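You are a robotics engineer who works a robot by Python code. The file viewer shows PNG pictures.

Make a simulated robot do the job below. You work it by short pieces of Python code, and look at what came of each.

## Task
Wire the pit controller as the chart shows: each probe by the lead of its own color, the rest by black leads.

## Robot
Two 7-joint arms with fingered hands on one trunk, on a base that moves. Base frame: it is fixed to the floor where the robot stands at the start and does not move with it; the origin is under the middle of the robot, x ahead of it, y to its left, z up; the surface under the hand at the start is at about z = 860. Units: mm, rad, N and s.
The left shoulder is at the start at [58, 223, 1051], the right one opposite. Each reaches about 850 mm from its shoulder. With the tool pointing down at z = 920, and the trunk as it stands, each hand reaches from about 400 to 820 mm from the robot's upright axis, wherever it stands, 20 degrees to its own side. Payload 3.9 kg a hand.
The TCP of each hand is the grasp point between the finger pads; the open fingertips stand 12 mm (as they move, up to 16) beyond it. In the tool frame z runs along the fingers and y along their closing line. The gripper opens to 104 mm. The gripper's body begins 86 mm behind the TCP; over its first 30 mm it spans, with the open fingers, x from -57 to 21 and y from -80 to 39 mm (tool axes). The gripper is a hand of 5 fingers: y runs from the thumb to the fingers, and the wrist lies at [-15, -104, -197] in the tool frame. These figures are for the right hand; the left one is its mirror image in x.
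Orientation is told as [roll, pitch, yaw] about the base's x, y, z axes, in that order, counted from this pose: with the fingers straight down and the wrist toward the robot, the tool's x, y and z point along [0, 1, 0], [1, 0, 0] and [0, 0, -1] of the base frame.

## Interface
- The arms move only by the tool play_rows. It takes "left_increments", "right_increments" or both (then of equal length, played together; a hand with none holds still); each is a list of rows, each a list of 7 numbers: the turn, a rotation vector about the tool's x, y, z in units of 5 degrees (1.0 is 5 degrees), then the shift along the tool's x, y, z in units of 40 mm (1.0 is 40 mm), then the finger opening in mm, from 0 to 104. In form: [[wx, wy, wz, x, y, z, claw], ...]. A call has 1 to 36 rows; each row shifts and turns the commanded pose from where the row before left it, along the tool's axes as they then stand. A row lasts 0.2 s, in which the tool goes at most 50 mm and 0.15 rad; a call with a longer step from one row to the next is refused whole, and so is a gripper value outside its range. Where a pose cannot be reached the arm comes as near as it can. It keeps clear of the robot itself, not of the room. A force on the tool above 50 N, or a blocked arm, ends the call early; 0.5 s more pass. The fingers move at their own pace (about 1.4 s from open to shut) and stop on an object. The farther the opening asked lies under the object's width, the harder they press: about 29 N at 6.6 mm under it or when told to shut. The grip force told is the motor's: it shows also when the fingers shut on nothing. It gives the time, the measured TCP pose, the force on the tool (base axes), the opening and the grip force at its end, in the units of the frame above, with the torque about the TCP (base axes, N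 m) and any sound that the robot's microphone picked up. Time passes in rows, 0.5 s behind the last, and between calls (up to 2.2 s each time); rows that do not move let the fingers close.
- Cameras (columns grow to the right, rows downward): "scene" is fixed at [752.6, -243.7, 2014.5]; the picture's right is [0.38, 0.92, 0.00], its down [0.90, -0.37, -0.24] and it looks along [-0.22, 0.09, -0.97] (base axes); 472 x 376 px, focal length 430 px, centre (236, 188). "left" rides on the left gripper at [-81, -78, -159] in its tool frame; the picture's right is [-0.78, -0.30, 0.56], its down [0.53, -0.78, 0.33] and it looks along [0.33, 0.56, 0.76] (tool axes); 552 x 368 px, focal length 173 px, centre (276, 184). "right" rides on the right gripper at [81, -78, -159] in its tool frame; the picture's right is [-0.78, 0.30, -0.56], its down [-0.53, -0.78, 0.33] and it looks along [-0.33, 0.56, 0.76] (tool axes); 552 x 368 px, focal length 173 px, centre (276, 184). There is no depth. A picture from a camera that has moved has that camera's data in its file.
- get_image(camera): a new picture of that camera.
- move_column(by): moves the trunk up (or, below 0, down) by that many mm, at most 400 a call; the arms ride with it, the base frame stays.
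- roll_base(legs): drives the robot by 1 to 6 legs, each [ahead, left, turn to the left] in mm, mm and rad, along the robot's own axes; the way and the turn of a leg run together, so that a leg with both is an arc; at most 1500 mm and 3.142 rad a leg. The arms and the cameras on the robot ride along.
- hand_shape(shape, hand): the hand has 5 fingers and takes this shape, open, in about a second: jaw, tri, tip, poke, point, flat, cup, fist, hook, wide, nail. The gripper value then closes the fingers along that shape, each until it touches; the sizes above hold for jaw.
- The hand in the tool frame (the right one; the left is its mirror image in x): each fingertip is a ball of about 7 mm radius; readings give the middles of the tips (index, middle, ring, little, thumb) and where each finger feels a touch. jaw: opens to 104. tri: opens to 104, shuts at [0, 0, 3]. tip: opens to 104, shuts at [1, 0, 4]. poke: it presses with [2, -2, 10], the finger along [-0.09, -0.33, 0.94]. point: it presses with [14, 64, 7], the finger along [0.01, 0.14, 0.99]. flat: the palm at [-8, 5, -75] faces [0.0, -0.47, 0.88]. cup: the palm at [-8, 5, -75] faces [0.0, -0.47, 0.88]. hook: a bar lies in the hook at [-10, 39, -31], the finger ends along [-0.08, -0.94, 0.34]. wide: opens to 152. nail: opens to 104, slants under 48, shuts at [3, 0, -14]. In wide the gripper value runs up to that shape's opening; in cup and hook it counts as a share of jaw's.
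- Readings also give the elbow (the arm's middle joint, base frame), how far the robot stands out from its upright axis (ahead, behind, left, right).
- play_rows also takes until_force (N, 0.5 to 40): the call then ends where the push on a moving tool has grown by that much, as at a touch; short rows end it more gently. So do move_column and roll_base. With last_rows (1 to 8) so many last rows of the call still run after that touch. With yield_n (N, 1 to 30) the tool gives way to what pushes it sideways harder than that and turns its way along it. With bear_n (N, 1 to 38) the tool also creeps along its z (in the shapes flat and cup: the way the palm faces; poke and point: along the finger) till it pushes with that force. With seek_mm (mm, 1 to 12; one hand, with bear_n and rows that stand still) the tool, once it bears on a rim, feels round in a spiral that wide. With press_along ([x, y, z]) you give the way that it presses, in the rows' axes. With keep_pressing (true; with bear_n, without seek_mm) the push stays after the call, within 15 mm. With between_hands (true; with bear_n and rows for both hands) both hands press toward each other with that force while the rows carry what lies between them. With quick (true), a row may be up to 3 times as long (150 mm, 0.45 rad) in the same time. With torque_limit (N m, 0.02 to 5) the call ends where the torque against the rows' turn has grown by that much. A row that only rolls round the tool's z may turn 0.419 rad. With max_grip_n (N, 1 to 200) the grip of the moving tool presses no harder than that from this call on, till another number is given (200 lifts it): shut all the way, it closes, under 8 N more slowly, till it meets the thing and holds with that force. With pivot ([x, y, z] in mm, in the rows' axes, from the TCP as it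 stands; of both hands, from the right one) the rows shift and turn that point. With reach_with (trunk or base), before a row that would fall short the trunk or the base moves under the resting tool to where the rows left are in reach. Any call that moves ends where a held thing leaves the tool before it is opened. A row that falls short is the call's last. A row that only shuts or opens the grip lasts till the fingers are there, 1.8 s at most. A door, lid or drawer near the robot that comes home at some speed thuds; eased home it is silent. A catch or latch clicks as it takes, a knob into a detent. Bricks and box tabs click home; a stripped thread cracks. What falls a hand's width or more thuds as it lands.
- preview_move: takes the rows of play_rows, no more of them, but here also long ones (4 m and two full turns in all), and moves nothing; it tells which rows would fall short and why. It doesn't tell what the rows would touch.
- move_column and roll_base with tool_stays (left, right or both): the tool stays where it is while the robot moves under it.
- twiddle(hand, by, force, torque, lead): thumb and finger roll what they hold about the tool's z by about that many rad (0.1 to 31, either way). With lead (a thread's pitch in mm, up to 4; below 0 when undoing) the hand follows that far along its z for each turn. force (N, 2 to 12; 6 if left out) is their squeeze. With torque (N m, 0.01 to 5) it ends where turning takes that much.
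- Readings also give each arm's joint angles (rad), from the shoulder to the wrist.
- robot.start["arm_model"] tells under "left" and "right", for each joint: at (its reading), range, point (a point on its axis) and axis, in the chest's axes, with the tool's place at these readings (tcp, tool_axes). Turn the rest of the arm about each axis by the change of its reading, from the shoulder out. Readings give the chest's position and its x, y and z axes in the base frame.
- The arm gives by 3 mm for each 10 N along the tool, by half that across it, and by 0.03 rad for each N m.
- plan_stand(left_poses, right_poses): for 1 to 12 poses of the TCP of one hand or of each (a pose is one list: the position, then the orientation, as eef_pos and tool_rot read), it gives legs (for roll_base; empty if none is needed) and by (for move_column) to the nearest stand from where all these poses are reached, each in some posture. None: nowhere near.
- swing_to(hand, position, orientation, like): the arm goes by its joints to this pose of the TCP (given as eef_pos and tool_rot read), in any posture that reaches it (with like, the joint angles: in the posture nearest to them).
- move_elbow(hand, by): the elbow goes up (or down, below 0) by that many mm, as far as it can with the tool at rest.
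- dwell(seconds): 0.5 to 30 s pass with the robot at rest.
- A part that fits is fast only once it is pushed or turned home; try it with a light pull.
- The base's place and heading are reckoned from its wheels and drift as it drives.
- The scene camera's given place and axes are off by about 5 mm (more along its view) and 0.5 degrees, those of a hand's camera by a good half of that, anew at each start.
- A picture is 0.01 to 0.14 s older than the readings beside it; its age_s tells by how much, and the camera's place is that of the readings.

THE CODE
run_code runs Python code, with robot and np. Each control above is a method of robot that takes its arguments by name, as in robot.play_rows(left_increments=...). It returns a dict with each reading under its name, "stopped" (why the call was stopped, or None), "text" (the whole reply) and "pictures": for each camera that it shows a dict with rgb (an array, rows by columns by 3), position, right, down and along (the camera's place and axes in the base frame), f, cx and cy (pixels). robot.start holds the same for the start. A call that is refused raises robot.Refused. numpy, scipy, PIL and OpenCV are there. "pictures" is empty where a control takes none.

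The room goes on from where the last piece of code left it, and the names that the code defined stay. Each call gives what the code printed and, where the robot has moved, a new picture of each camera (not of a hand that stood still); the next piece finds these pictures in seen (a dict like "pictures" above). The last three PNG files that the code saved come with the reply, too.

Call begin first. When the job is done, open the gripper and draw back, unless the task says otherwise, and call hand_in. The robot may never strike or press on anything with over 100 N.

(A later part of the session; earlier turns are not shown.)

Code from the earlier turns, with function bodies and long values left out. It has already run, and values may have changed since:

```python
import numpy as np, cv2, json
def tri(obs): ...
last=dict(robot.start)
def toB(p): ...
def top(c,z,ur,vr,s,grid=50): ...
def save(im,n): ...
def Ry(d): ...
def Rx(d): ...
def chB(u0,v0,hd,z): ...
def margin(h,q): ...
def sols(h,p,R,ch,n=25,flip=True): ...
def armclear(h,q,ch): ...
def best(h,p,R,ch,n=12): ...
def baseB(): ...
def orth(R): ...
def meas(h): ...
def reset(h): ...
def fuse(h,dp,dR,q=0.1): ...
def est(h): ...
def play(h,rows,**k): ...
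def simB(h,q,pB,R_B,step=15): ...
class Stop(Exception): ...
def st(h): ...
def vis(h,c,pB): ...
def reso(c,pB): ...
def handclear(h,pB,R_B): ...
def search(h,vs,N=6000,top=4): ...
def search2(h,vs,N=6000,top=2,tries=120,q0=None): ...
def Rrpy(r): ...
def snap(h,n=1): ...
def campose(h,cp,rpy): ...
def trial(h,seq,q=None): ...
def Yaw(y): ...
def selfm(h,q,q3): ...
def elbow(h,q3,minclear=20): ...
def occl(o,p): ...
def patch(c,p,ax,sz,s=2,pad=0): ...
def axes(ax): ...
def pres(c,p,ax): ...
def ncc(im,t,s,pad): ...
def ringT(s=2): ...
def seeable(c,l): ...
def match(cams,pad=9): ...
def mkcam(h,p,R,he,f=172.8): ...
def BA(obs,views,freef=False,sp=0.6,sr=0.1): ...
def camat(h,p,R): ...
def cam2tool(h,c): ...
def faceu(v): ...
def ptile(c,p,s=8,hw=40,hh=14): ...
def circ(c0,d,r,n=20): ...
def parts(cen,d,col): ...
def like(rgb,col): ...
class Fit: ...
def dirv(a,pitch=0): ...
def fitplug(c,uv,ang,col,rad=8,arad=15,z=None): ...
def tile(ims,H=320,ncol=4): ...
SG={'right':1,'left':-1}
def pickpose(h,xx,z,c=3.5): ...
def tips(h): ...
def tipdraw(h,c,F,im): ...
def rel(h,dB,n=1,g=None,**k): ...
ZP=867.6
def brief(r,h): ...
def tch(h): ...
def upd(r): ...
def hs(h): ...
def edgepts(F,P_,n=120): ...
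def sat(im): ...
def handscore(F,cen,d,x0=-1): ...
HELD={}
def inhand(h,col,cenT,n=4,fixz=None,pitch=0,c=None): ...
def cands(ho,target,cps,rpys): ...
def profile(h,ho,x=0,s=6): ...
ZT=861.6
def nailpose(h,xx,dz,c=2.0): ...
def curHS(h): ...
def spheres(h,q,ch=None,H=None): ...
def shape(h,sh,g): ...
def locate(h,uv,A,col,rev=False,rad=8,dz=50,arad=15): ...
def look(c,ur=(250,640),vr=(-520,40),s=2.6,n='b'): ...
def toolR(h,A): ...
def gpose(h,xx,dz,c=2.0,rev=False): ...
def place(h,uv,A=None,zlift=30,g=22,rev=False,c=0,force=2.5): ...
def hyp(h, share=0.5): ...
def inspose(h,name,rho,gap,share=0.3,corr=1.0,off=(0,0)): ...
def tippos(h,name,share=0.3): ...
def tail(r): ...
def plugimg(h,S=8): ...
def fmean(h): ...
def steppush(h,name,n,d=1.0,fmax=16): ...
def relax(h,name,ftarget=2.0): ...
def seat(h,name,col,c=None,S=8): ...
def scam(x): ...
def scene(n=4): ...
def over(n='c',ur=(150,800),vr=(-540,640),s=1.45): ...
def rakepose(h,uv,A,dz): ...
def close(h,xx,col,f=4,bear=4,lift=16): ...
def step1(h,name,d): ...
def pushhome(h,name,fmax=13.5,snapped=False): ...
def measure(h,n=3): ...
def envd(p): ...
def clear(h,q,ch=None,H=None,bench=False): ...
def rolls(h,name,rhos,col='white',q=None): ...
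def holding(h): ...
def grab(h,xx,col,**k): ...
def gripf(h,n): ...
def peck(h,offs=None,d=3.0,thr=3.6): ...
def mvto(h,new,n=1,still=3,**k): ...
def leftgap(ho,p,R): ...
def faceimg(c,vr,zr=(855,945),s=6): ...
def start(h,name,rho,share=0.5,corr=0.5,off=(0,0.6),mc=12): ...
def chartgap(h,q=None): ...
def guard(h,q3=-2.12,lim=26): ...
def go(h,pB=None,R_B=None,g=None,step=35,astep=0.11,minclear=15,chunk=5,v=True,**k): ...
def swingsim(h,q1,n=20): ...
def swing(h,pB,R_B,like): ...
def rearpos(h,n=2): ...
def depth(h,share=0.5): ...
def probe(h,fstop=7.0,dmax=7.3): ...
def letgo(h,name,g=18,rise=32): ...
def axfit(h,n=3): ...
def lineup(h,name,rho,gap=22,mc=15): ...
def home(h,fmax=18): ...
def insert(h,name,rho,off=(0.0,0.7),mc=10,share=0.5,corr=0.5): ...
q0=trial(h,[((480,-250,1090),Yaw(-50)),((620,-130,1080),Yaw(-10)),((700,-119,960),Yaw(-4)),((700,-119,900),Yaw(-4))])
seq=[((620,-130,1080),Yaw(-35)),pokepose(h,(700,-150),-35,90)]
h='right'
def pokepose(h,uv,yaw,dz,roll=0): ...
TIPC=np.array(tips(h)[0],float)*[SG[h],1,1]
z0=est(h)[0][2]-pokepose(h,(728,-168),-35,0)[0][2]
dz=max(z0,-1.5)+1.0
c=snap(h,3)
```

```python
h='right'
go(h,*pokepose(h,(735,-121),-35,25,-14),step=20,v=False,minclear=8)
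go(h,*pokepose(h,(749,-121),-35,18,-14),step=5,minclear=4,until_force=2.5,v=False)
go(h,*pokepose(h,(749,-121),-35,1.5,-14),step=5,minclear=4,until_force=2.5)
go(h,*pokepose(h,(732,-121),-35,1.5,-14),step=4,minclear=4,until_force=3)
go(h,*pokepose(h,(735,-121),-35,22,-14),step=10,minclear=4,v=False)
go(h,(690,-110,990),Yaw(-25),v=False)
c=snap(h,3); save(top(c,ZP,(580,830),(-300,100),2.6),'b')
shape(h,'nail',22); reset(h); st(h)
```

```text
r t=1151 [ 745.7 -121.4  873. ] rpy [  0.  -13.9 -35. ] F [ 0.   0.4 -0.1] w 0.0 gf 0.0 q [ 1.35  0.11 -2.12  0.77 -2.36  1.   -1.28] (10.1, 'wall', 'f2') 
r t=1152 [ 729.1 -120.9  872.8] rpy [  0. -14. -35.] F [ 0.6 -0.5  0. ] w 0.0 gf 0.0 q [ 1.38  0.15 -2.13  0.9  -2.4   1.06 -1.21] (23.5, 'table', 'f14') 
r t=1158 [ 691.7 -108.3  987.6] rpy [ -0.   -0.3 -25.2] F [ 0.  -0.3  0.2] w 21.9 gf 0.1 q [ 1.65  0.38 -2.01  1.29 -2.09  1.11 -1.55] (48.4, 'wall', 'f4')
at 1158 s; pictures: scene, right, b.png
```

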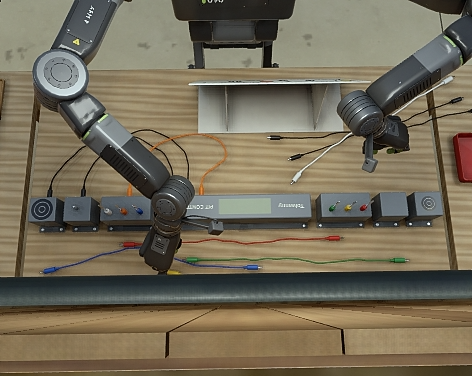

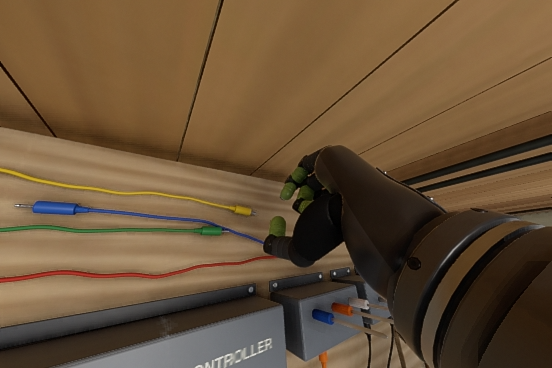

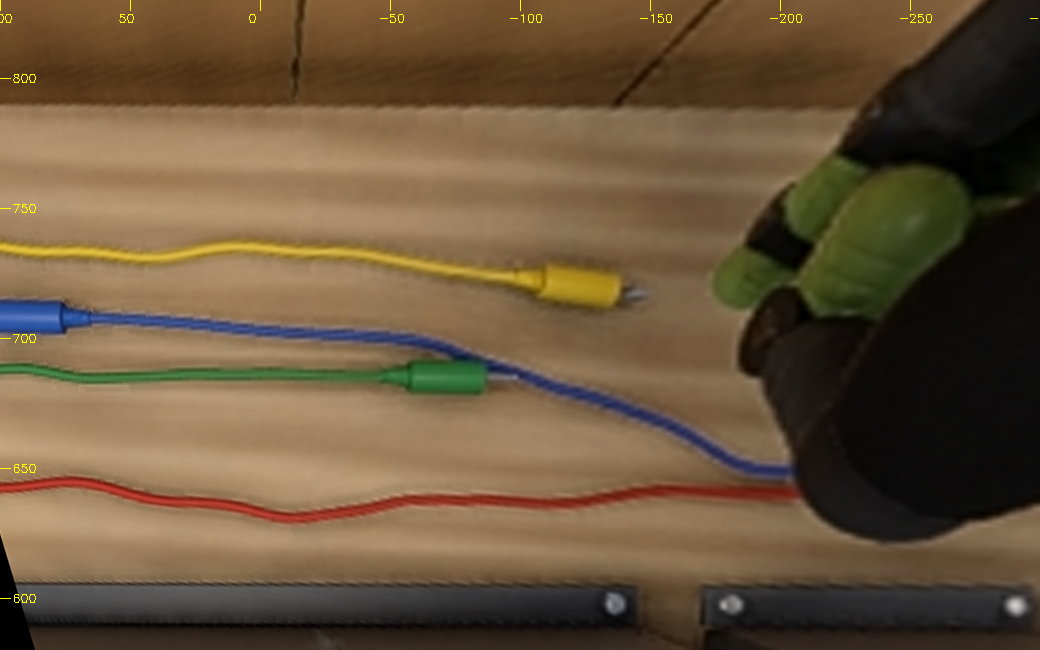

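```python
h='right'
xx,im=locate(h,(720,-123),-98,'yellow',rev=True,dz=45); save(im,'a')
grab(h,xx,'yellow',c=0,rev=True,mc=6); gripf(h,12); assert holding(h)
seqY=[((712,-112,930),Ry(-8)@Yaw(-8)),((700,-80,1050),Ry(-35)@Yaw(-5)),((700,20,1250),Rx(-25)@Ry(-45)@Yaw(0)),((695,150,1420),Rx(-40)@Ry(-45)@Yaw(0)),((680,160,1520),Rx(-40)@Ry(-45)@Yaw(0)),((455,150,1520),Rx(-40)@Ry(-40)@Yaw(0)),((455,150,1420),Rx(-35)@Ry(-30)@Yaw(-5)),((450,-20,1340),Rx(-25)@Ry(-15)@Yaw(-15)),((440,-190,1170),Rx(-10)@Yaw(-35)),((420,-280,1030),Yaw(-60))]
q=trial(h,seqY)
```

```text
plug [ 720.7 -120.8  -97.9] score 0.19
r t=1163 [ 720.4 -121.9  853. ] rpy [ 0.1 -0.2 -8.1] F [0.2 0.5 2.2] w 22.0 gf 0.0 q [ 1.37  0.3  -2.04  0.91 -2.12  0.65 -1.9 ] (17.3, 'wall', 'f4') stopped in row 6 (right hand): the force on the tool changed by as much as was asked; the commanded pose now lies on the row's line, as far along as the tool got
    tips [[2.8, 18.1, -13.3], [1.8, -19.0, -14.2]] touch [[5.9, 13.4, -6.6], None, None, None, [2.0, -18.3, -7.5]] mean None {}
    tips [[2.8, 10.0, -13.4], [1.5, -14.0, -14.8]] touch [[4.9, 10.2, -10.2], None, None, None, [1.4, -7.7, -15.4]] mean [0.5 0.  2.5] {}
r t=1165 [ 720.2 -121.4  866.2] rpy [ 0.  -0.2 -8.1] F [-1.  -0.2 -0.2] w 7.6 gf 4.8 q [ 1.4   0.32 -2.04  0.95 -2.12  0.68 -1.9 ] (17.5, 'wall', 'f4') 
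    tips [[2.8, 10.0, -13.4], [3.3, -13.5, -15.4]] touch [[3.3, 4.8, -13.5], None, None, None, [2.5, -7.0, -14.6]] mean None {}
r [ 712 -112  930] [ 1. -8. -8.] True (22.5, 'wall', 'f4') 0.48 [ 1.52  0.43 -2.05  1.26 -2.38  0.78 -1.61] sees [] [] res 0.00
r [ 700  -80 1050] [  3. -35.  -6.] False (38.3, 'wall', 'f2') 0.0 [ 1.95  0.26 -2.57  1.68 -2.86  1.01 -0.69] sees [] [] res 0.00
r [ 700   20 1250] [-33. -40.  23.] True (68.0, 'wall', 'f2') 0.0 [ 2.37 -0.06 -2.53  1.64 -2.45  0.98 -1.24] sees [] [] res 0.00
r [ 695  150 1420] [-50. -33.  33.] True (77.4, 'wall', 'f1') 0.04 [ 2.47 -0.36 -2.37  0.99 -1.78  0.92 -2.18] sees [] [] res 0.00
r [ 680  160 1520] [-50. -33.  33.] True (84.9, 'wall', 'f1') 0.0 [ 2.46 -0.4  -2.22  0.62 -1.63  1.   -2.6 ] sees [] [] res 0.00
r [ 455  150 1520] [-48. -29.  28.] True (119.2, 'wall', 'f1') 0.0 [ 2.97 -0.18 -1.94  1.38 -1.5   1.35 -2.27] sees [] [] res 0.00
r [ 455  150 1420] [-37. -27.  14.] True (239.4, 'chart', 'upper') 0.01 [ 2.91 -0.27 -1.97  1.49 -1.42  1.42 -1.95] sees [104] [-459] res 0.25
r [ 450  -20 1340] [-22. -20.  -8.] True (223.8, 'chart', 'f14') 0.06 [ 2.9   0.11 -2.14  1.98 -1.37  1.37 -1.6 ] sees [104] [-459] res 0.20
r [ 440 -190 1170] [ -8.  -6. -35.] True (143.8, 'chart', 'f14') 0.0 [ 2.72  0.48 -2.57  2.32 -1.63  1.23 -1.12] sees [29] [-366] res 0.21
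r [ 420 -280 1030] [  0.   0. -60.] True (120.0, 'chart', 'wrist') 0.0 [ 2.24  0.94 -2.57  2.34 -2.07  1.47 -0.73] sees [-119] [-459] res 0.28
at 1166 s; pictures: scene, right, a.png
```

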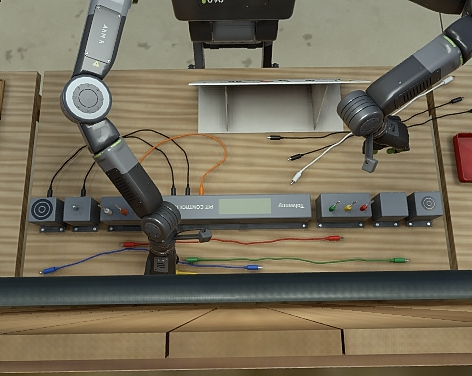

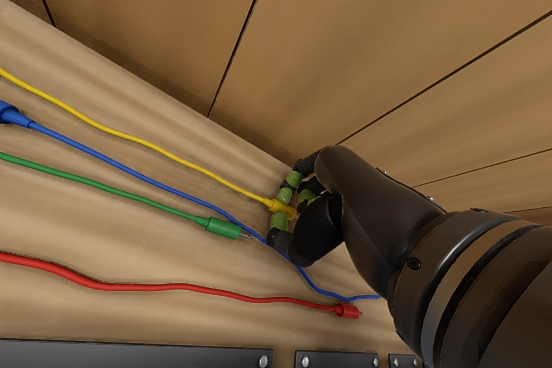

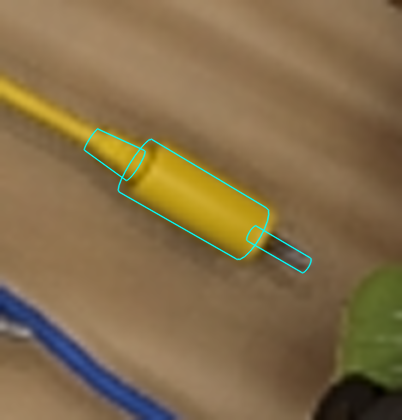

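```python
h='right'
seqY=[((708,-112,930),Ry(-3)@Yaw(-8)),((685,-90,1060),Ry(-12)@Yaw(-5)),((685,0,1250),Rx(-5)@Ry(-30)@Yaw(0)),((690,120,1420),Rx(-10)@Ry(-45)@Yaw(0)),((670,130,1510),Rx(-10)@Ry(-50)@Yaw(0)),((470,150,1510),Rx(-5)@Ry(-30)@Yaw(0)),((455,150,1420),Rx(-5)@Ry(-15)@Yaw(-5)),((460,-20,1340),Ry(-5)@Yaw(-15)),((460,-190,1170),Yaw(-35)),((440,-280,1030),Yaw(-60))]
q=trial(h,seqY)
```

```text
r [ 708 -112  930] [ 0. -3. -8.] True (22.1, 'wall', 'f4') 0.53 [ 1.53  0.41 -2.04  1.21 -2.2   0.79 -1.76] sees [] [] res 0.00
r [ 685  -90 1060] [  1. -12.  -5.] True (36.7, 'wall', 'f2') 0.53 [ 1.76  0.54 -1.99  1.58 -2.31  0.96 -1.64] sees [] [] res 0.00
r [ 685    0 1250] [ -6. -30.   3.] True (63.4, 'wall', 'f2') 0.51 [ 2.03  0.37 -1.89  1.63 -2.35  1.16 -1.66] sees [] [] res 0.00
r [ 690  120 1420] [-14. -44.  10.] True (79.2, 'wall', 'f2') 0.41 [ 2.21  0.01 -1.8   1.24 -2.32  1.19 -1.83] sees [] [] res 0.00
r [ 670  130 1510] [-15. -49.  12.] True (92.5, 'wall', 'f1') 0.38 [ 2.32 -0.03 -1.73  1.13 -2.27  1.18 -1.95] sees [] [] res 0.00
r [ 470  150 1510] [ -6. -30.   3.] True (130.6, 'wall', 'f1') 0.34 [ 2.54 -0.01 -1.46  1.36 -1.8   1.66 -1.87] sees [333] [-119] res 0.19
r [ 455  150 1420] [ -4. -15.  -4.] True (233.9, 'chart', 'upper') 0.24 [ 2.43 -0.03 -1.47  1.43 -1.65  1.77 -1.69] sees [461] [-459] res 0.14
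r [ 460  -20 1340] [  1.  -5. -15.] True (234.2, 'chart', 'upper') 0.22 [ 2.28  0.48 -1.5   1.91 -1.58  1.79 -1.51] sees [333] [-280] res 0.11
r [ 460 -190 1170] [  0.   0. -35.] True (161.3, 'chart', 'f14') 0.22 [ 2.05  0.96 -1.77  2.26 -1.86  1.74 -1.31] sees [67] [-280] res 0.14
r [ 440 -280 1030] [  0.   0. -60.] True (103.6, 'probe', 'f2') 0.21 [ 1.78  1.11 -2.    2.27 -2.17  1.72 -0.93] sees [-82] [-459] res 0.24
at 1166 s; pictures: none, as the robot has not moved
```

```python
h='right'
for p,R in seqY[:3]:
    go(h,p,R,step=22,v=False,chunk=8); print(toB(last['right_ft_force']).round(1),holding(h),last['right_gripper_width'])
    assert holding(h)
st(h); save(snap(h)['rgb'],'a'); save(scene()['rgb'],'b')
go(h,*seqY[3],step=18,chunk=12); print(holding(h))
```

```text
[-0.2  0.9  0.7] True 6.3
[-0.2 -0.7 -0.3] True 6.7
[ 0.4 -0.2  0.2] True 6.2
r t=1173 [ 685.9   -0.8 1250.3] rpy [ -5.6 -29.9   2.7] F [ 0.4 -0.2  0.2] w 6.2 gf 12.0 q [ 2.03  0.38 -1.88  1.63 -2.34  1.16 -1.67] (78.7, 'wall', 'f2') 
r t=1177 [ 689.   120.7 1419.4] rpy [-14.3 -44.1  10.1] F [ 0.5 -0.9 -0.4] w 6.0 gf 11.8 q [ 2.21  0.02 -1.78  1.25 -2.32  1.2  -1.84] (90.7, 'wall', 'f1') 
True
at 1177 s; pictures: scene, right, a.png, b.png
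```

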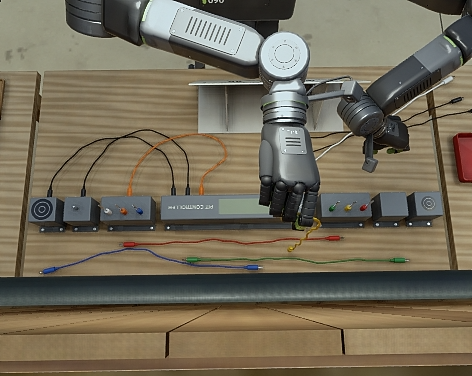

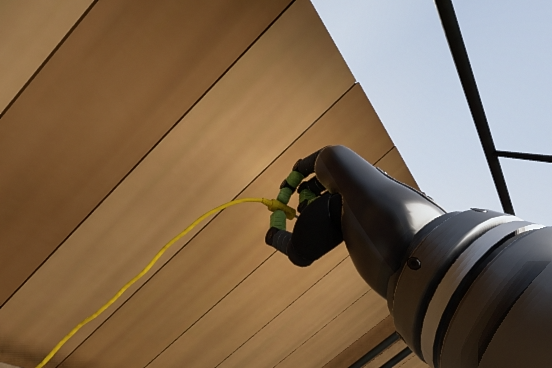

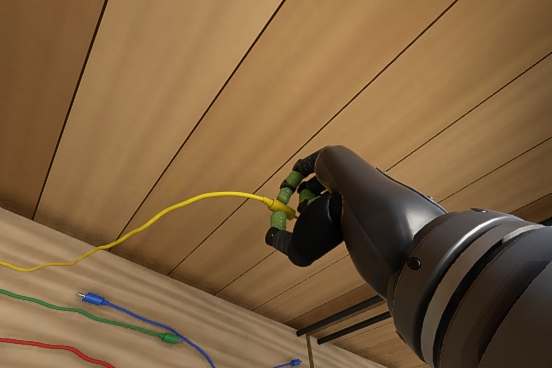

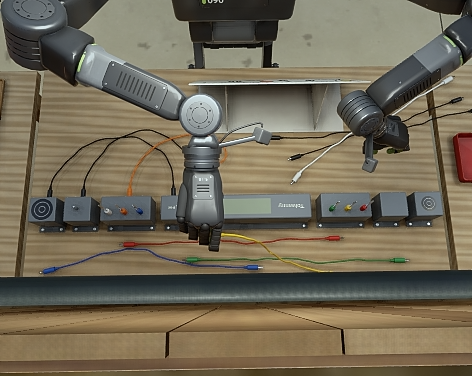

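```python
reset('left'); go('left',(440,570,1040),Yaw(85))
h='right'; reset(h)
go(h,(672,105,1520),Rx(-10)@Ry(-50)@Yaw(0),step=12,chunk=12,v=False); upd(robot.dwell(seconds=2))
save(scene()['rgb'],'a')
go(h,(460,100,1520),Rx(-5)@Ry(-30)@Yaw(0),step=10,chunk=24); upd(robot.dwell(seconds=3)); print(holding(h))
go('left',(440,470,1000),Yaw(60))
```

```text
l t=1182 [ 440.1  569.2 1039.2] rpy [-0.1  0.1 85. ] F [-0.3  0.3  0. ] w 21.6 gf 0.1 q [ 2.04  1.4  -2.21  1.95 -2.15  1.67 -1.1 ] (113.3, 'chart', 'wrist') 
r t=1192 [ 459.6   99.2 1518.4] rpy [ -6.1 -30.    3.3] F [ 0.4 -0.3 -0.9] w 6.1 gf 11.4 q [ 2.57  0.14 -1.46  1.5  -1.76  1.67 -1.89] (240.4, 'chart', 'upper') 
True
l t=1198 [ 436.7  469.4 1001.2] rpy [ 0.   0.  59.9] F [ 1.4  0.1 -0.5] w 21.6 gf 0.0 q [ 1.88  1.34 -2.18  2.2  -2.31  1.53 -1.14] (29.8, 'chart', 'wrist')
at 1198 s; pictures: scene, right, left, a.png
```

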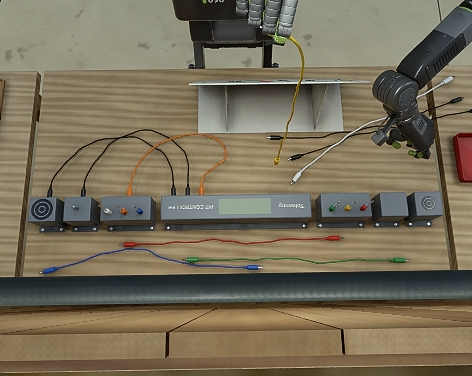

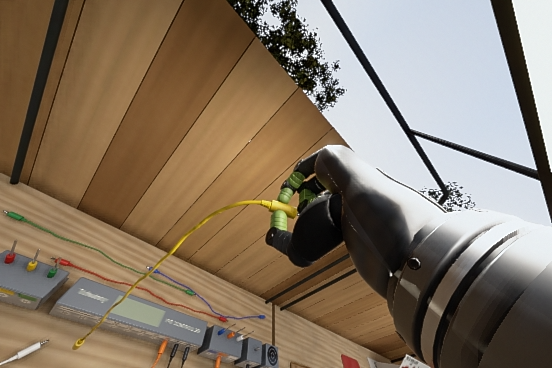

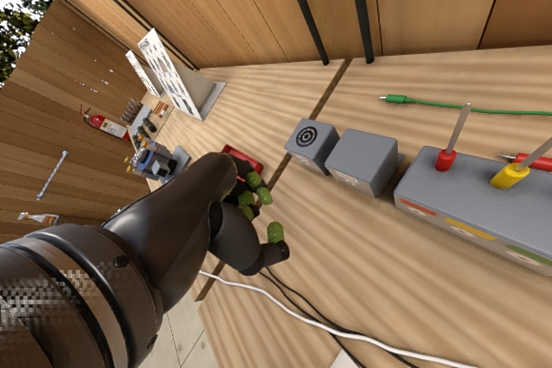

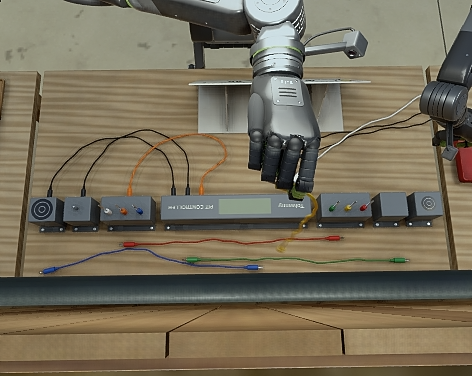

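```python
cr=snap('right'); cs=scene()
def blob(c,near,col,rad=14):
    im=c['rgb'].astype(float); x,y=near; sub=im[max(0,y-rad):y+rad,max(0,x-rad):x+rad]
    return cv2.resize(sub.astype(np.uint8),None,fx=10,fy=10,interpolation=cv2.INTER_CUBIC)
save(np.hstack([blob(cs,(277,161),'yellow'),blob(cr,(78,345),'yellow')]),'a')
try:
    P=tri([(cs,(277,161)),(cr,(78,345))]); print(P, toB(P[0] if isinstance(P,tuple) else P))
except Exception as e: print(e)
```

```text
not enough values to unpack (expected 3, got 2)
at 1198 s; pictures: a.png
```

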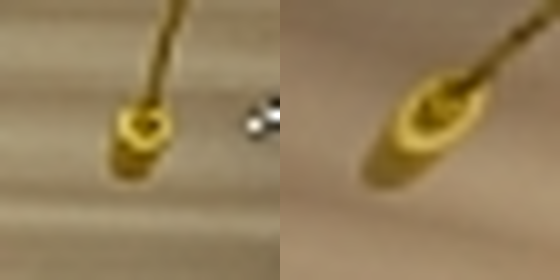

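```python
h='right'
P,e=tri([(cs,276.8,161),(cr,78,344)]); P=toB(P); print(P.round(1),e)
p,R=est(h); off=P-p
tgt=np.array([452,150,ZT+28+6])-off; print(tgt)
Rl=Rx(-5)@Ry(-22)@Yaw(0)
seq=[(tgt,R),(tgt+[0,-70,-35],Rl),(tgt+[0,-190,-110],Ry(-8)@Yaw(-15)),((455,-200,1150),Yaw(-35)),((430,-270,1020),Yaw(-60))]
q=trial(h,seq)
go(h,*seq[0],step=10,chunk=20); upd(robot.dwell(seconds=2))
for p,R in seq[1:]: go(h,p,R,step=20,chunk=12,v=False)
st(h); print(holding(h)); over(ur=(250,760),vr=(-400,400),s=1.5)
```

```text
[455.8 154.2 996.2] [0.8042856015797443, 0.8042856015798151]
[ 455.85   95.02 1417.79]
r [ 456.   95. 1418.] [ -6. -30.   3.] True (240.3, 'chart', 'upper') 0.34 [ 2.47  0.2  -1.53  1.83 -1.83  1.65 -1.61] sees [333] [-366] res 0.24
r [ 456.   25. 1383.] [ -5. -22.   2.] True (240.7, 'chart', 'upper') 0.35 [ 2.41  0.41 -1.53  1.97 -1.75  1.65 -1.66] sees [333] [-459] res 0.20
r [ 456.  -95. 1308.] [  2.  -8. -15.] True (210.0, 'chart', 'f14') 0.32 [ 2.3   0.74 -1.6   2.13 -1.65  1.69 -1.55] sees [216] [-366] res 0.13
r [ 455 -200 1150] [  0.   0. -35.] True (156.4, 'probe', 'f1') 0.22 [ 2.07  0.99 -1.86  2.29 -1.9   1.68 -1.3 ] sees [67] [-280] res 0.17
r [ 430 -270 1020] [  0.   0. -60.] True (106.3, 'probe', 'f2') 0.19 [ 1.81  1.08 -2.07  2.29 -2.17  1.7  -0.86] sees [-82] [-459] res 0.29
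r t=1200 [ 456.5   95.5 1418.3] rpy [ -6.  -30.    3.3] F [-1.   0.4 -0.5] w 6.1 gf 12.0 q [ 2.47  0.19 -1.52  1.82 -1.83  1.66 -1.61] (240.3, 'chart', 'upper') 
r t=1211 [ 429.7 -269.4 1019.9] rpy [  0.1   0.1 -59.9] F [-0.3 -0.   0. ] w 6.0 gf 11.8 q [ 1.81  1.08 -2.06  2.3  -2.16  1.71 -0.86] (109.8, 'probe', 'f2') 
True
at 1211 s; pictures: scene, right, c.png
```

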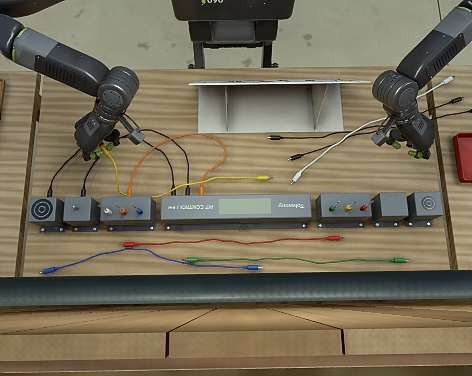

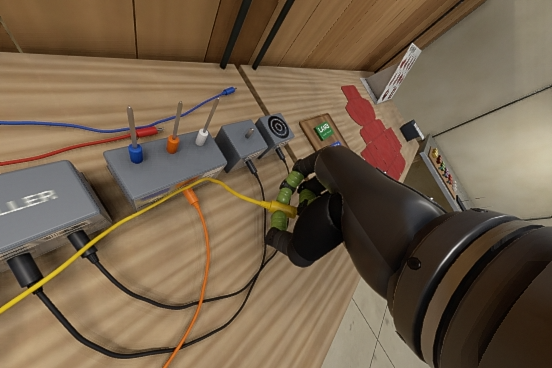

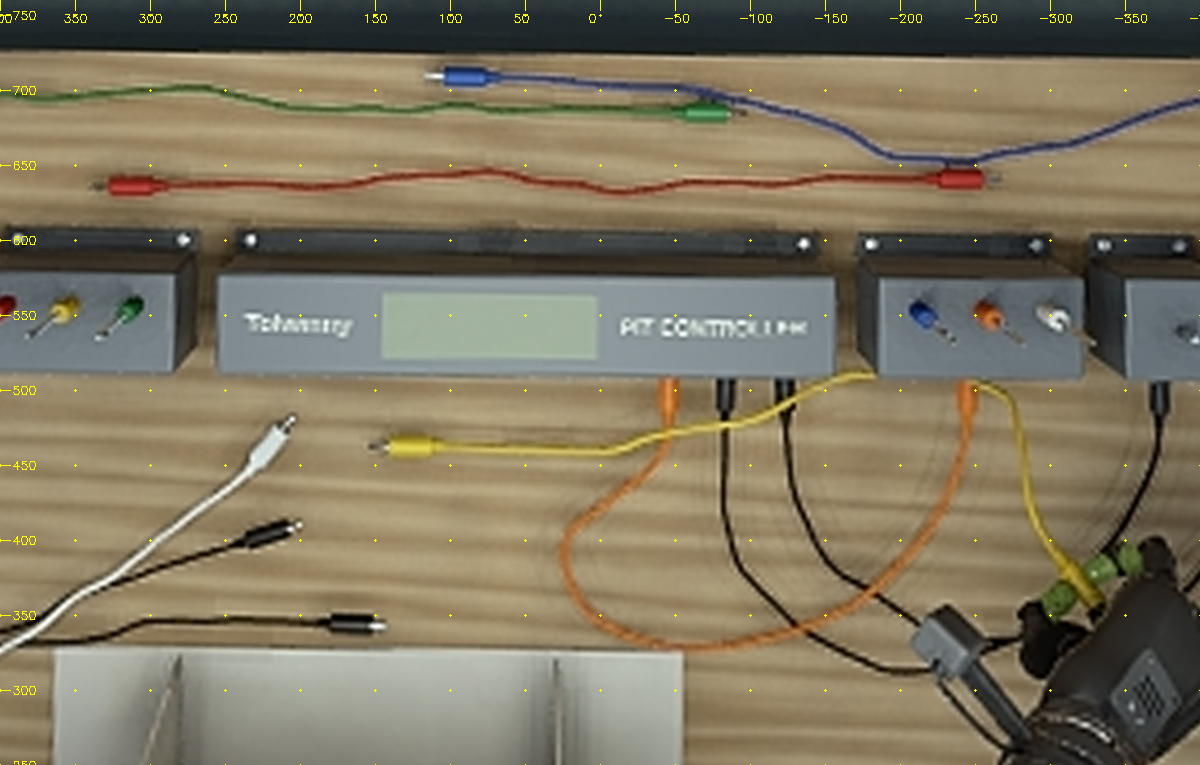

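```python
go('right',(350,-310,1000),Yaw(-85),step=20)
h='left'; reset(h)
go(h,(450,400,1010),Yaw(105),g=22,v=False); go(h,(450,220,970),Yaw(165),v=False)
xx,im=locate(h,(462,125),90,'yellow'); save(im,'a')
grab(h,xx,'yellow',c=3,mc=7); gripf(h,12); assert holding(h)
go(h,(445,120,910),Yaw(175),step=20)
```

```text
r t=1213 [ 349.5 -310.   999.8] rpy [  0.1   0.1 -85.1] F [-0.4 -0.8 -0.5] w 6.0 gf 12.1 q [ 1.75  1.22 -2.09  2.42 -2.08  1.87 -0.45] (111.7, 'chart', 'wrist') 
  plug [464.3 125.9  90.8] score 0.20
   (elbow up 22)
l t=1226 [464.7 120.8 852.5] rpy [  -0.     0.1 -179.4] F [0.8 0.2 1.7] w 21.9 gf 0.1 q [ 1.39  0.15 -2.07  1.05 -0.96  1.46  0.77] (11.5, 'dev', 'f20') stopped in row 6 (left hand): the force on the tool changed by as much as was asked; the commanded pose now lies on the row's line, as far along as the tool got
    tips [[-4.1, 17.9, -14.5], [-3.7, -18.5, -15.1]] touch [[-5.8, 14.2, -6.9], None, None, None, None] mean None {}
    tips [[-4.9, 9.0, -13.5], [-2.7, -12.3, -16.7]] touch [[-3.4, 7.7, -11.6], None, None, None, [-3.0, -6.8, -15.8]] mean [-0.5  0.   2.2] {}
l t=1229 [465.1 120.5 866. ] rpy [   0.     0.1 -179.4] F [-0.2  0.7 -0.7] w 8.9 gf 4.8 q [ 1.41  0.16 -2.06  1.09 -0.95  1.47  0.79] (20.5, 'dev', 'f16') 
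    tips [[-3.5, 10.5, -14.6], [-2.7, -12.3, -16.7]] touch [[-3.3, 4.9, -14.1], None, None, None, [-3.0, -6.7, -15.4]] mean None {}
l t=1231 [445.1 120.  910.5] rpy [  0.1   0.1 175.2] F [-0.2  0.5  0. ] w 6.6 gf 11.8 q [ 1.51  0.21 -2.04  1.29 -0.96  1.49  0.84] (51.1, 'dev', 'f15')
at 1231 s; pictures: scene, right, left, a.png
```

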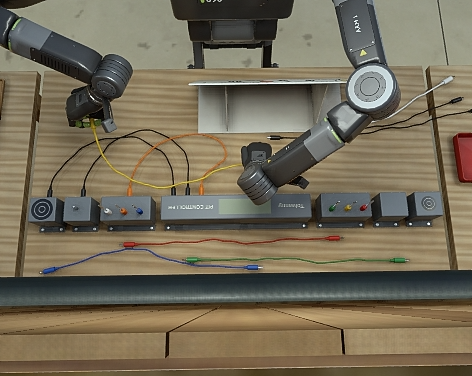

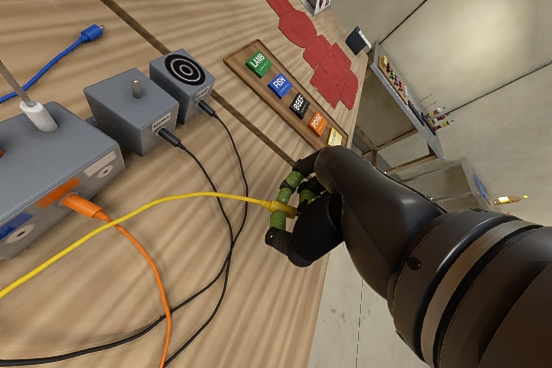

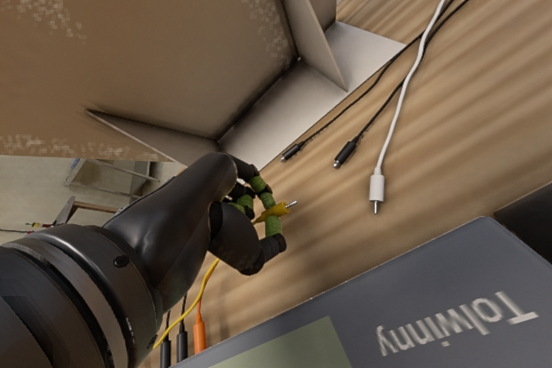

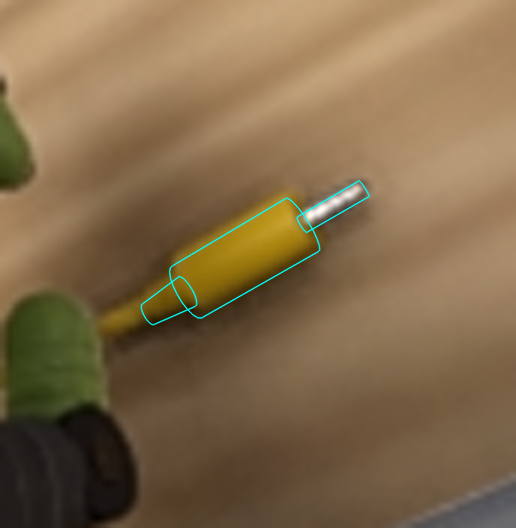

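```python
h='left'
go(h,(420,70,925),Rx(-15)@Yaw(130),step=22,v=False)
go('right',(330,-375,990),Yaw(-90),step=20)
go(h,(430,5,905),Rx(-22)@Yaw(92),step=22,v=False)
im=lineup(h,'5',22); save(im,'a')
```

```text
r t=1235 [ 330.7 -375.1  989.8] rpy [  0.1   0.1 -89.9] F [-0.2 -0.7 -0.8] w 5.9 gf 12.7 q [ 1.75  1.45 -2.12  2.38 -2.21  1.83 -0.61] (161.9, 'table', 'f0') 
l t=1238 [469.1 -12.9 887.1] rpy [ 0.1 22.  89.9] F [ 0.1 -0.4 -0.4] w 7.1 gf 12.0 q [ 1.47 -0.05 -1.98  1.37 -1.62  1.42 -0.12] (28.4, 'plug', 'f14') 
  inhand [ -8.04   0.6  -14.32] yaw -6.9 tip [-35.84  -2.75 -14.32] score 1.07
  inhand [ -8.25   0.03 -14.32] yaw -5.6 tip [-36.11  -2.69 -14.32] score 1.09
  inhand [ -8.32   0.25 -14.32] yaw -6.2 tip [-36.15  -2.75 -14.32] score 1.07
  touch [[-6.3, 4.9, -14.2], [-5.0, -7.1, -15.4]] tips [[-5.1, 9.1, -14.1], [-5.4, -12.8, -16.1]] za -17.2 zb -14.7 -> [ -8.9  -0.4 -15.6]
  axial shift -0.5 cen [ -8.4  -0.3 -15.6] tip [-36.2  -3.4 -15.6]
at 1240 s; pictures: scene, right, left, a.png
```

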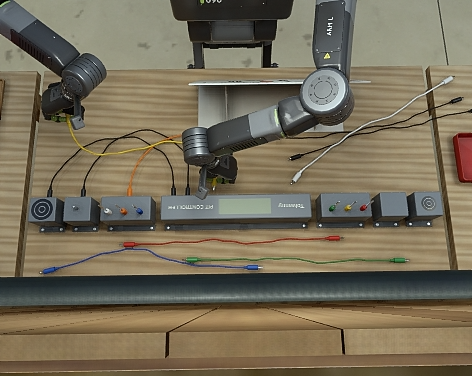

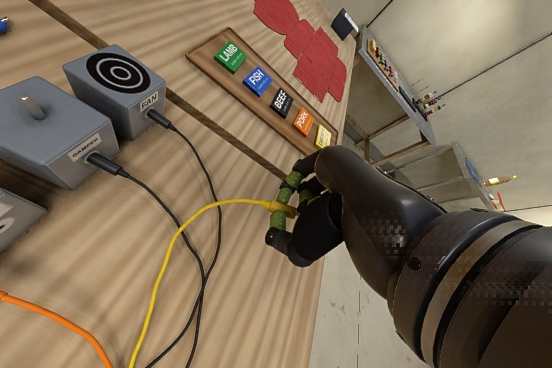

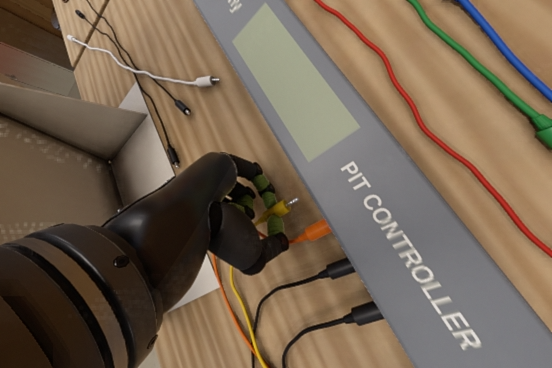

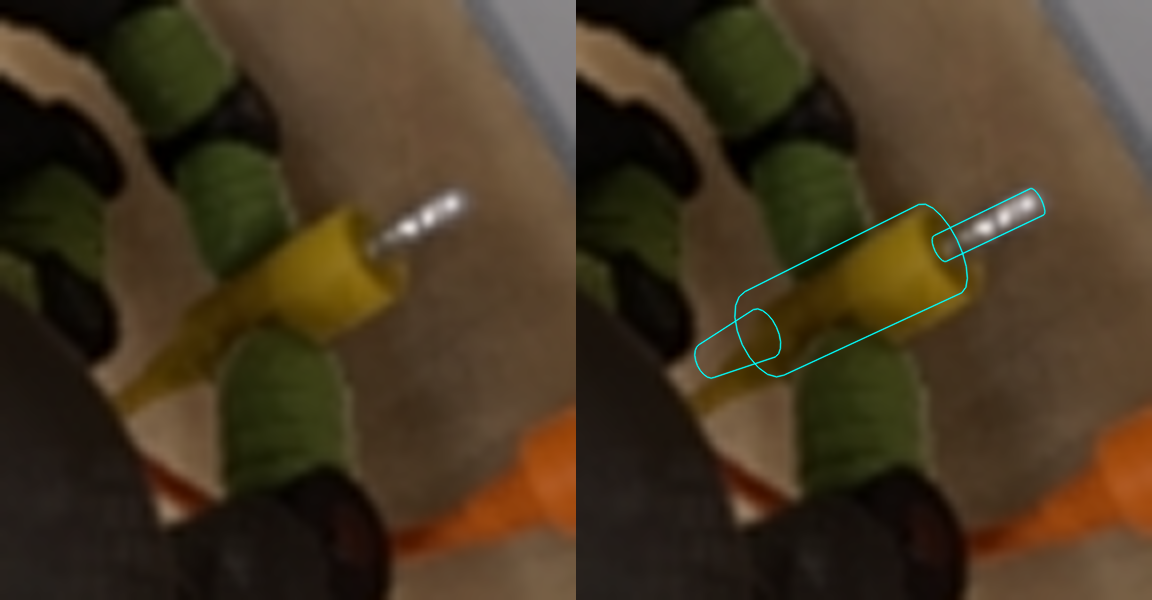

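```python
_like=like
def like(rgb,col):
    if col=='yellow':
        f=rgb.astype(np.float32); s=f.sum(-1)+8; return (f[...,0]-1.5*f[...,2])/s
    return _like(rgb,col)
h='left'; HELD[h]['cen']=np.array([-8.,-1.3,-14.3]); measure(h); save(axfit(h),'a')
```

```text
inhand [ -8.01   0.27 -14.3 ] yaw -6.0 tip [-35.86  -2.63 -14.3 ] score 1.11
  inhand [ -8.12   0.1  -14.3 ] yaw -5.6 tip [-35.99  -2.63 -14.3 ] score 1.10
  inhand [ -8.24   0.01 -14.3 ] yaw -5.4 tip [-36.11  -2.65 -14.3 ] score 1.12
  touch [[-6.4, 5.2, -14.1], [-5.2, -6.7, -14.8]] tips [[-5.1, 9.1, -14.1], [-5.4, -12.8, -16.1]] za -16.5 zb -14.5 -> [ -8.6  -0.4 -15.2]
  axial shift -5.0 cen [ -3.6   0.1 -15.2] tip [-31.5  -2.6 -15.2]
at 1241 s; pictures: scene, a.png
```

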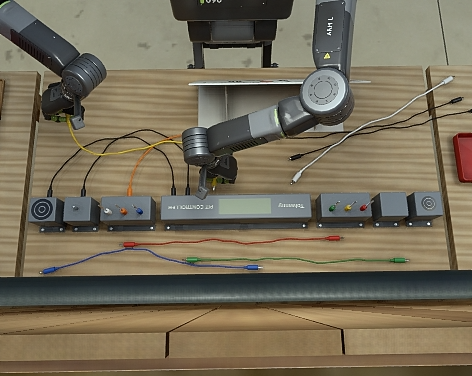

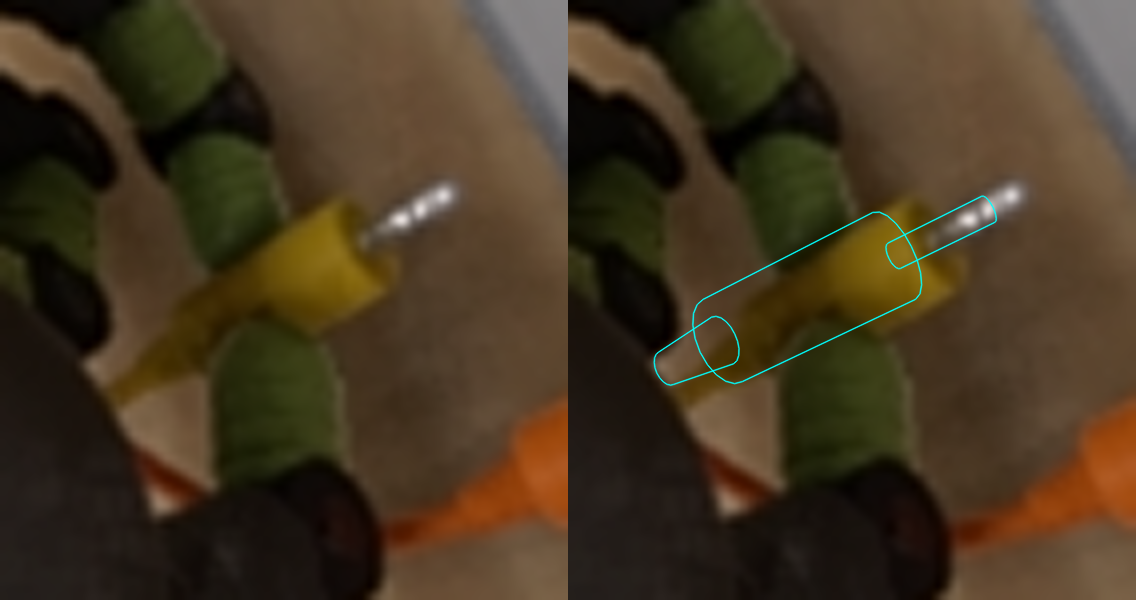

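```python
def sethand(h,cen,tip):
    cen=np.array(cen,float); tip=np.array(tip,float); d=tip-cen; d/=np.linalg.norm(d); HELD[h].update(cen=cen,tip=tip,d=d)
h='left'; sethand(h,(-8.4,-1.9,-14.7),(-36.3,-2.9,-14.7)); save(plugimg(h),'a')
ok=insert(h,'5',22,off=(1.4,0.1)); print(ok); st(h); hs(h); save(plugimg(h),'b')
```

```text
end clearance (21.1, 'dev', 'f6') 0.36
   c [-3.  0.  0.] F [-0.2 -0.1 -0.2] w 6.1 
   c [-1.  0.  0.] F [ 0.  -0.  -0.1] w 6.1 
   c [0.4 0.  0. ] F [-0.7 -0.4 -0.1] w 5.9 
   c [1.8 0.  0. ] F [-1.4 -0.8 -0. ] w 5.8 
   c [ 3.2 -0.2  0. ] F [-1.9 -0.  -0.2] w 5.9 
   c [ 4.6 -0.2  0. ] F [-2.6 -0.1 -0.5] w 5.8 
   c [ 6.  -0.2  0. ] F [-4.  -0.1 -0.1] w 5.8 
  hand depth 6.0 slip 1.0 -> pin 5.0
   c [ 7.3 -0.2  0. ] F [-2.9 -0.2 -0. ] w 5.8 
   c [ 8.6 -0.2  0. ] F [-4.2 -0.3 -0.3] w 5.8 
   c [ 9.9 -0.2  0. ] F [-5.2  0.4 -0.2] w 5.8 
   c [11.2 -0.2  0. ] F [-6.6 -0.  -0.1] w 5.8 
   c [12.5 -0.2  0. ] F [-7.9  0.5  0.9] w 5.9 
   c [13.8 -0.2  0.2] F [-8.2 -0.8  1. ] w 5.7 
   c [15.1 -0.2  0.3] F [-9.1 -0.9  0.8] w 5.6 
   (elbow up 59)
   c [16.4 -0.3  0.3] F [-9.4  0.1  0.5] w 5.6 
   c [17.7 -0.3  0.3] F [-10.8  -0.4   0.4] w 5.6 
   c [19.  -0.3  0.3] F [-9.4 -0.1  0.4] w 6.0 snap
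   c [19.9 -0.3  0.3] F [-8.5 -0.1  0.6] w 6.0 
   c [20.8 -0.3  0.3] F [-10.3   0.2   0.8] w 6.0 
   c [21.7 -0.3  0.5] F [-10.2   0.1  -1.2] w 5.4 
True
l t=1264 [506.  -11.  887.7] rpy [-0.7 21.9 90.2] F [-12.    1.3  -1. ] w 5.4 gf 22.4 q [ 1.45 -0.06 -1.95  1.23 -1.63  1.43 -0.22] (17.3, 'dev', 'f4') 
    tips [[-5.0, 8.6, -13.8], [-3.2, -10.3, -14.4]] touch [[-3.4, 5.0, -14.5], None, None, None, [-3.5, -6.6, -14.6]] mean [-10.2   0.1  -1.2] {}
at 1264 s; pictures: scene, left, a.png, b.png
```

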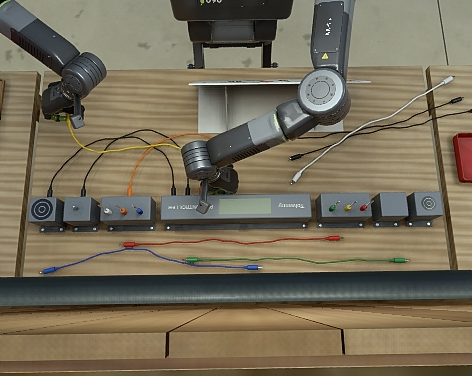

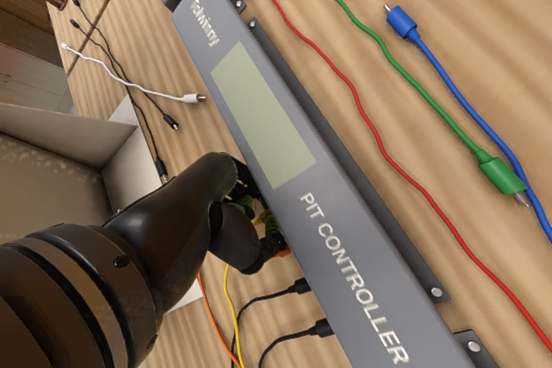

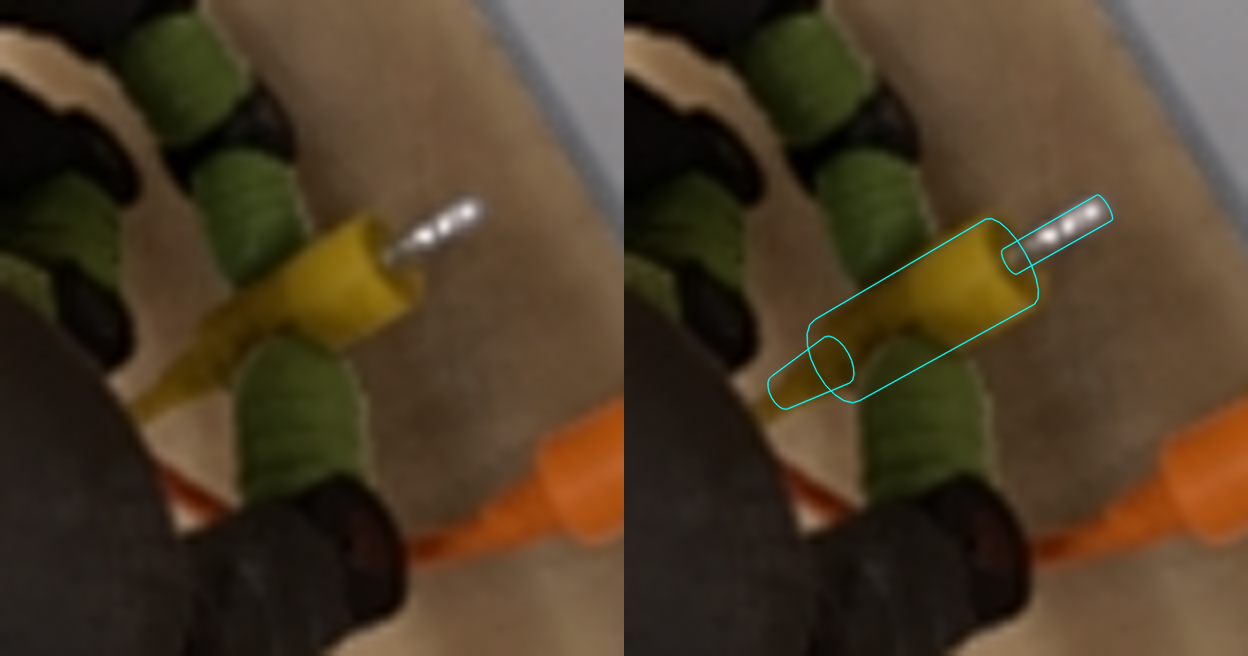

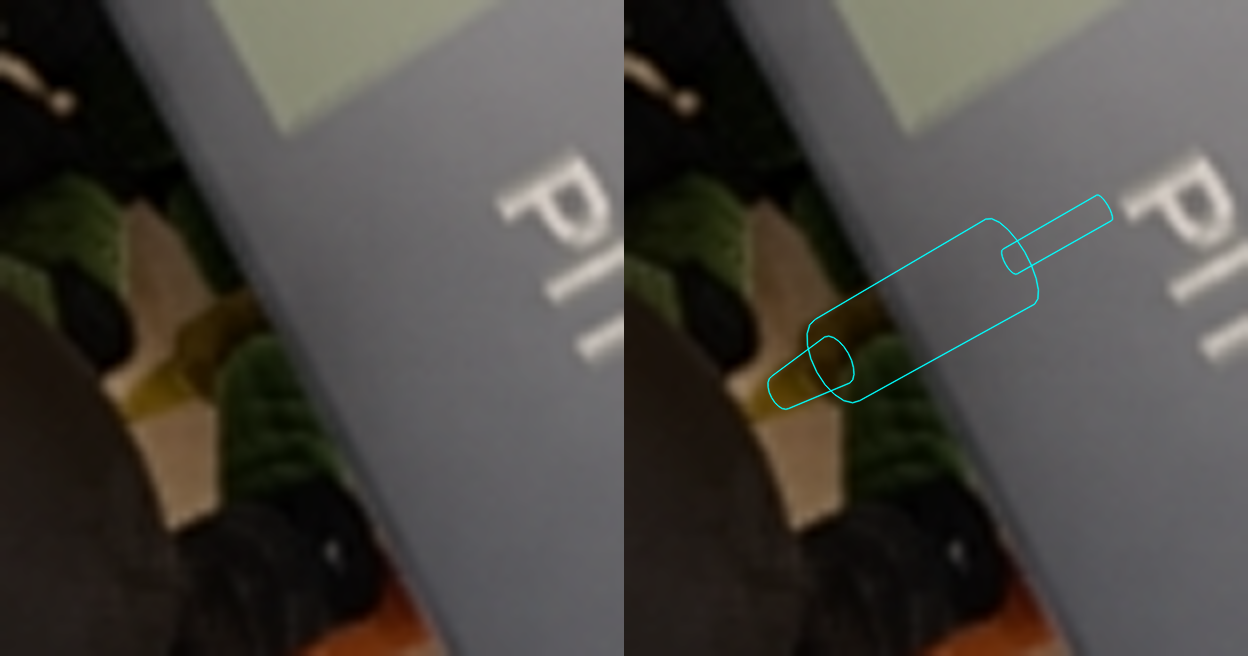

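```python
h='left'
letgo(h,'5',g=18); guard(h); p,R=est(h); go(h,p+[-65,10,15],R,step=25,v=False); save(seat(h,'5','yellow'),'a')
go(h,(445,170,975),Rx(-10)@Yaw(95),g=22,v=False); go(h,(450,480,1020),Yaw(100))
h='right'; reset(h); assert holding(h)
tgt=np.r_[440,135,80]
seq=[((340,-260,985),Yaw(-135)),((385,-100,960),Yaw(-175)),((410,50,935),Yaw(-185)),gpose(h,tgt,30,0,True)]
q=trial(h,seq+[gpose(h,tgt,0,0,True)])
```

```text
c [18.2 -0.3  0.5] F [-6.6 -0.3  0.2] w 5.5 
   c [14.9 -0.3  0.5] F [-1.1 -2.1 -0.5] w 5.5 
    tips [[-3.1, 17.0, -14.4], [-2.1, -16.8, -14.9]] touch None mean [-0.1 -0.8 -0. ] {}
l t=1269 [500.3   2.3 917.2] rpy [-0.8 21.9 90.2] F [ 0.5 -1.   0.1] w 19.0 gf 0.0 q [ 1.5   0.01 -1.89  1.36 -1.64  1.5  -0.18] (25.3, 'dev', 'f2') 
  seat 5 gap -0.50 score 0.19 cam [ -8.   6. 208.]
l t=1277 [ 453.1  479.4 1022.5] rpy [ 0.1  0.2 99.9] F [-0.9  0.4  0.4] w 21.7 gf 0.0 q [ 1.93  1.09 -2.2   1.92 -1.89  1.76 -0.61] (100.2, 'chart', 'fore') 
r [ 340 -260  985] [   0.    0. -135.] True (103.7, 'chart', 'wrist') 0.12 [ 1.66  0.97 -2.01  2.13 -1.48  1.84  0.38] sees [-240] [-366] res 0.77
r [ 385 -100  960] [   0.    0. -175.] True (61.5, 'chart', 'f9') 0.2 [ 1.51  0.57 -1.87  1.73 -1.11  1.59  1.  ] sees [-119] [-198] res 0.61
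r [410  50 935] [  0.   0. 175.] True (67.7, 'brace', 'f4') 0.43 [ 1.42  0.17 -1.81  1.36 -1.04  1.49  1.18] sees [216] [-82] res 0.59
r [440. 138. 884.] [  0.   0. 170.] True (29.3, 'chart', 'upper') 0.24 [ 1.29 -0.16 -1.82  0.82 -1.04  1.52  1.08] sees [291] [29] res 0.50
r [440. 138. 854.] [  0.   0. 170.] True (9.2, 'chart', 'upper') 0.2 [ 1.23 -0.2  -1.84  0.72 -1.06  1.51  1.02] sees [216] [29] res 0.93
at 1277 s; pictures: scene, left, a.png
```

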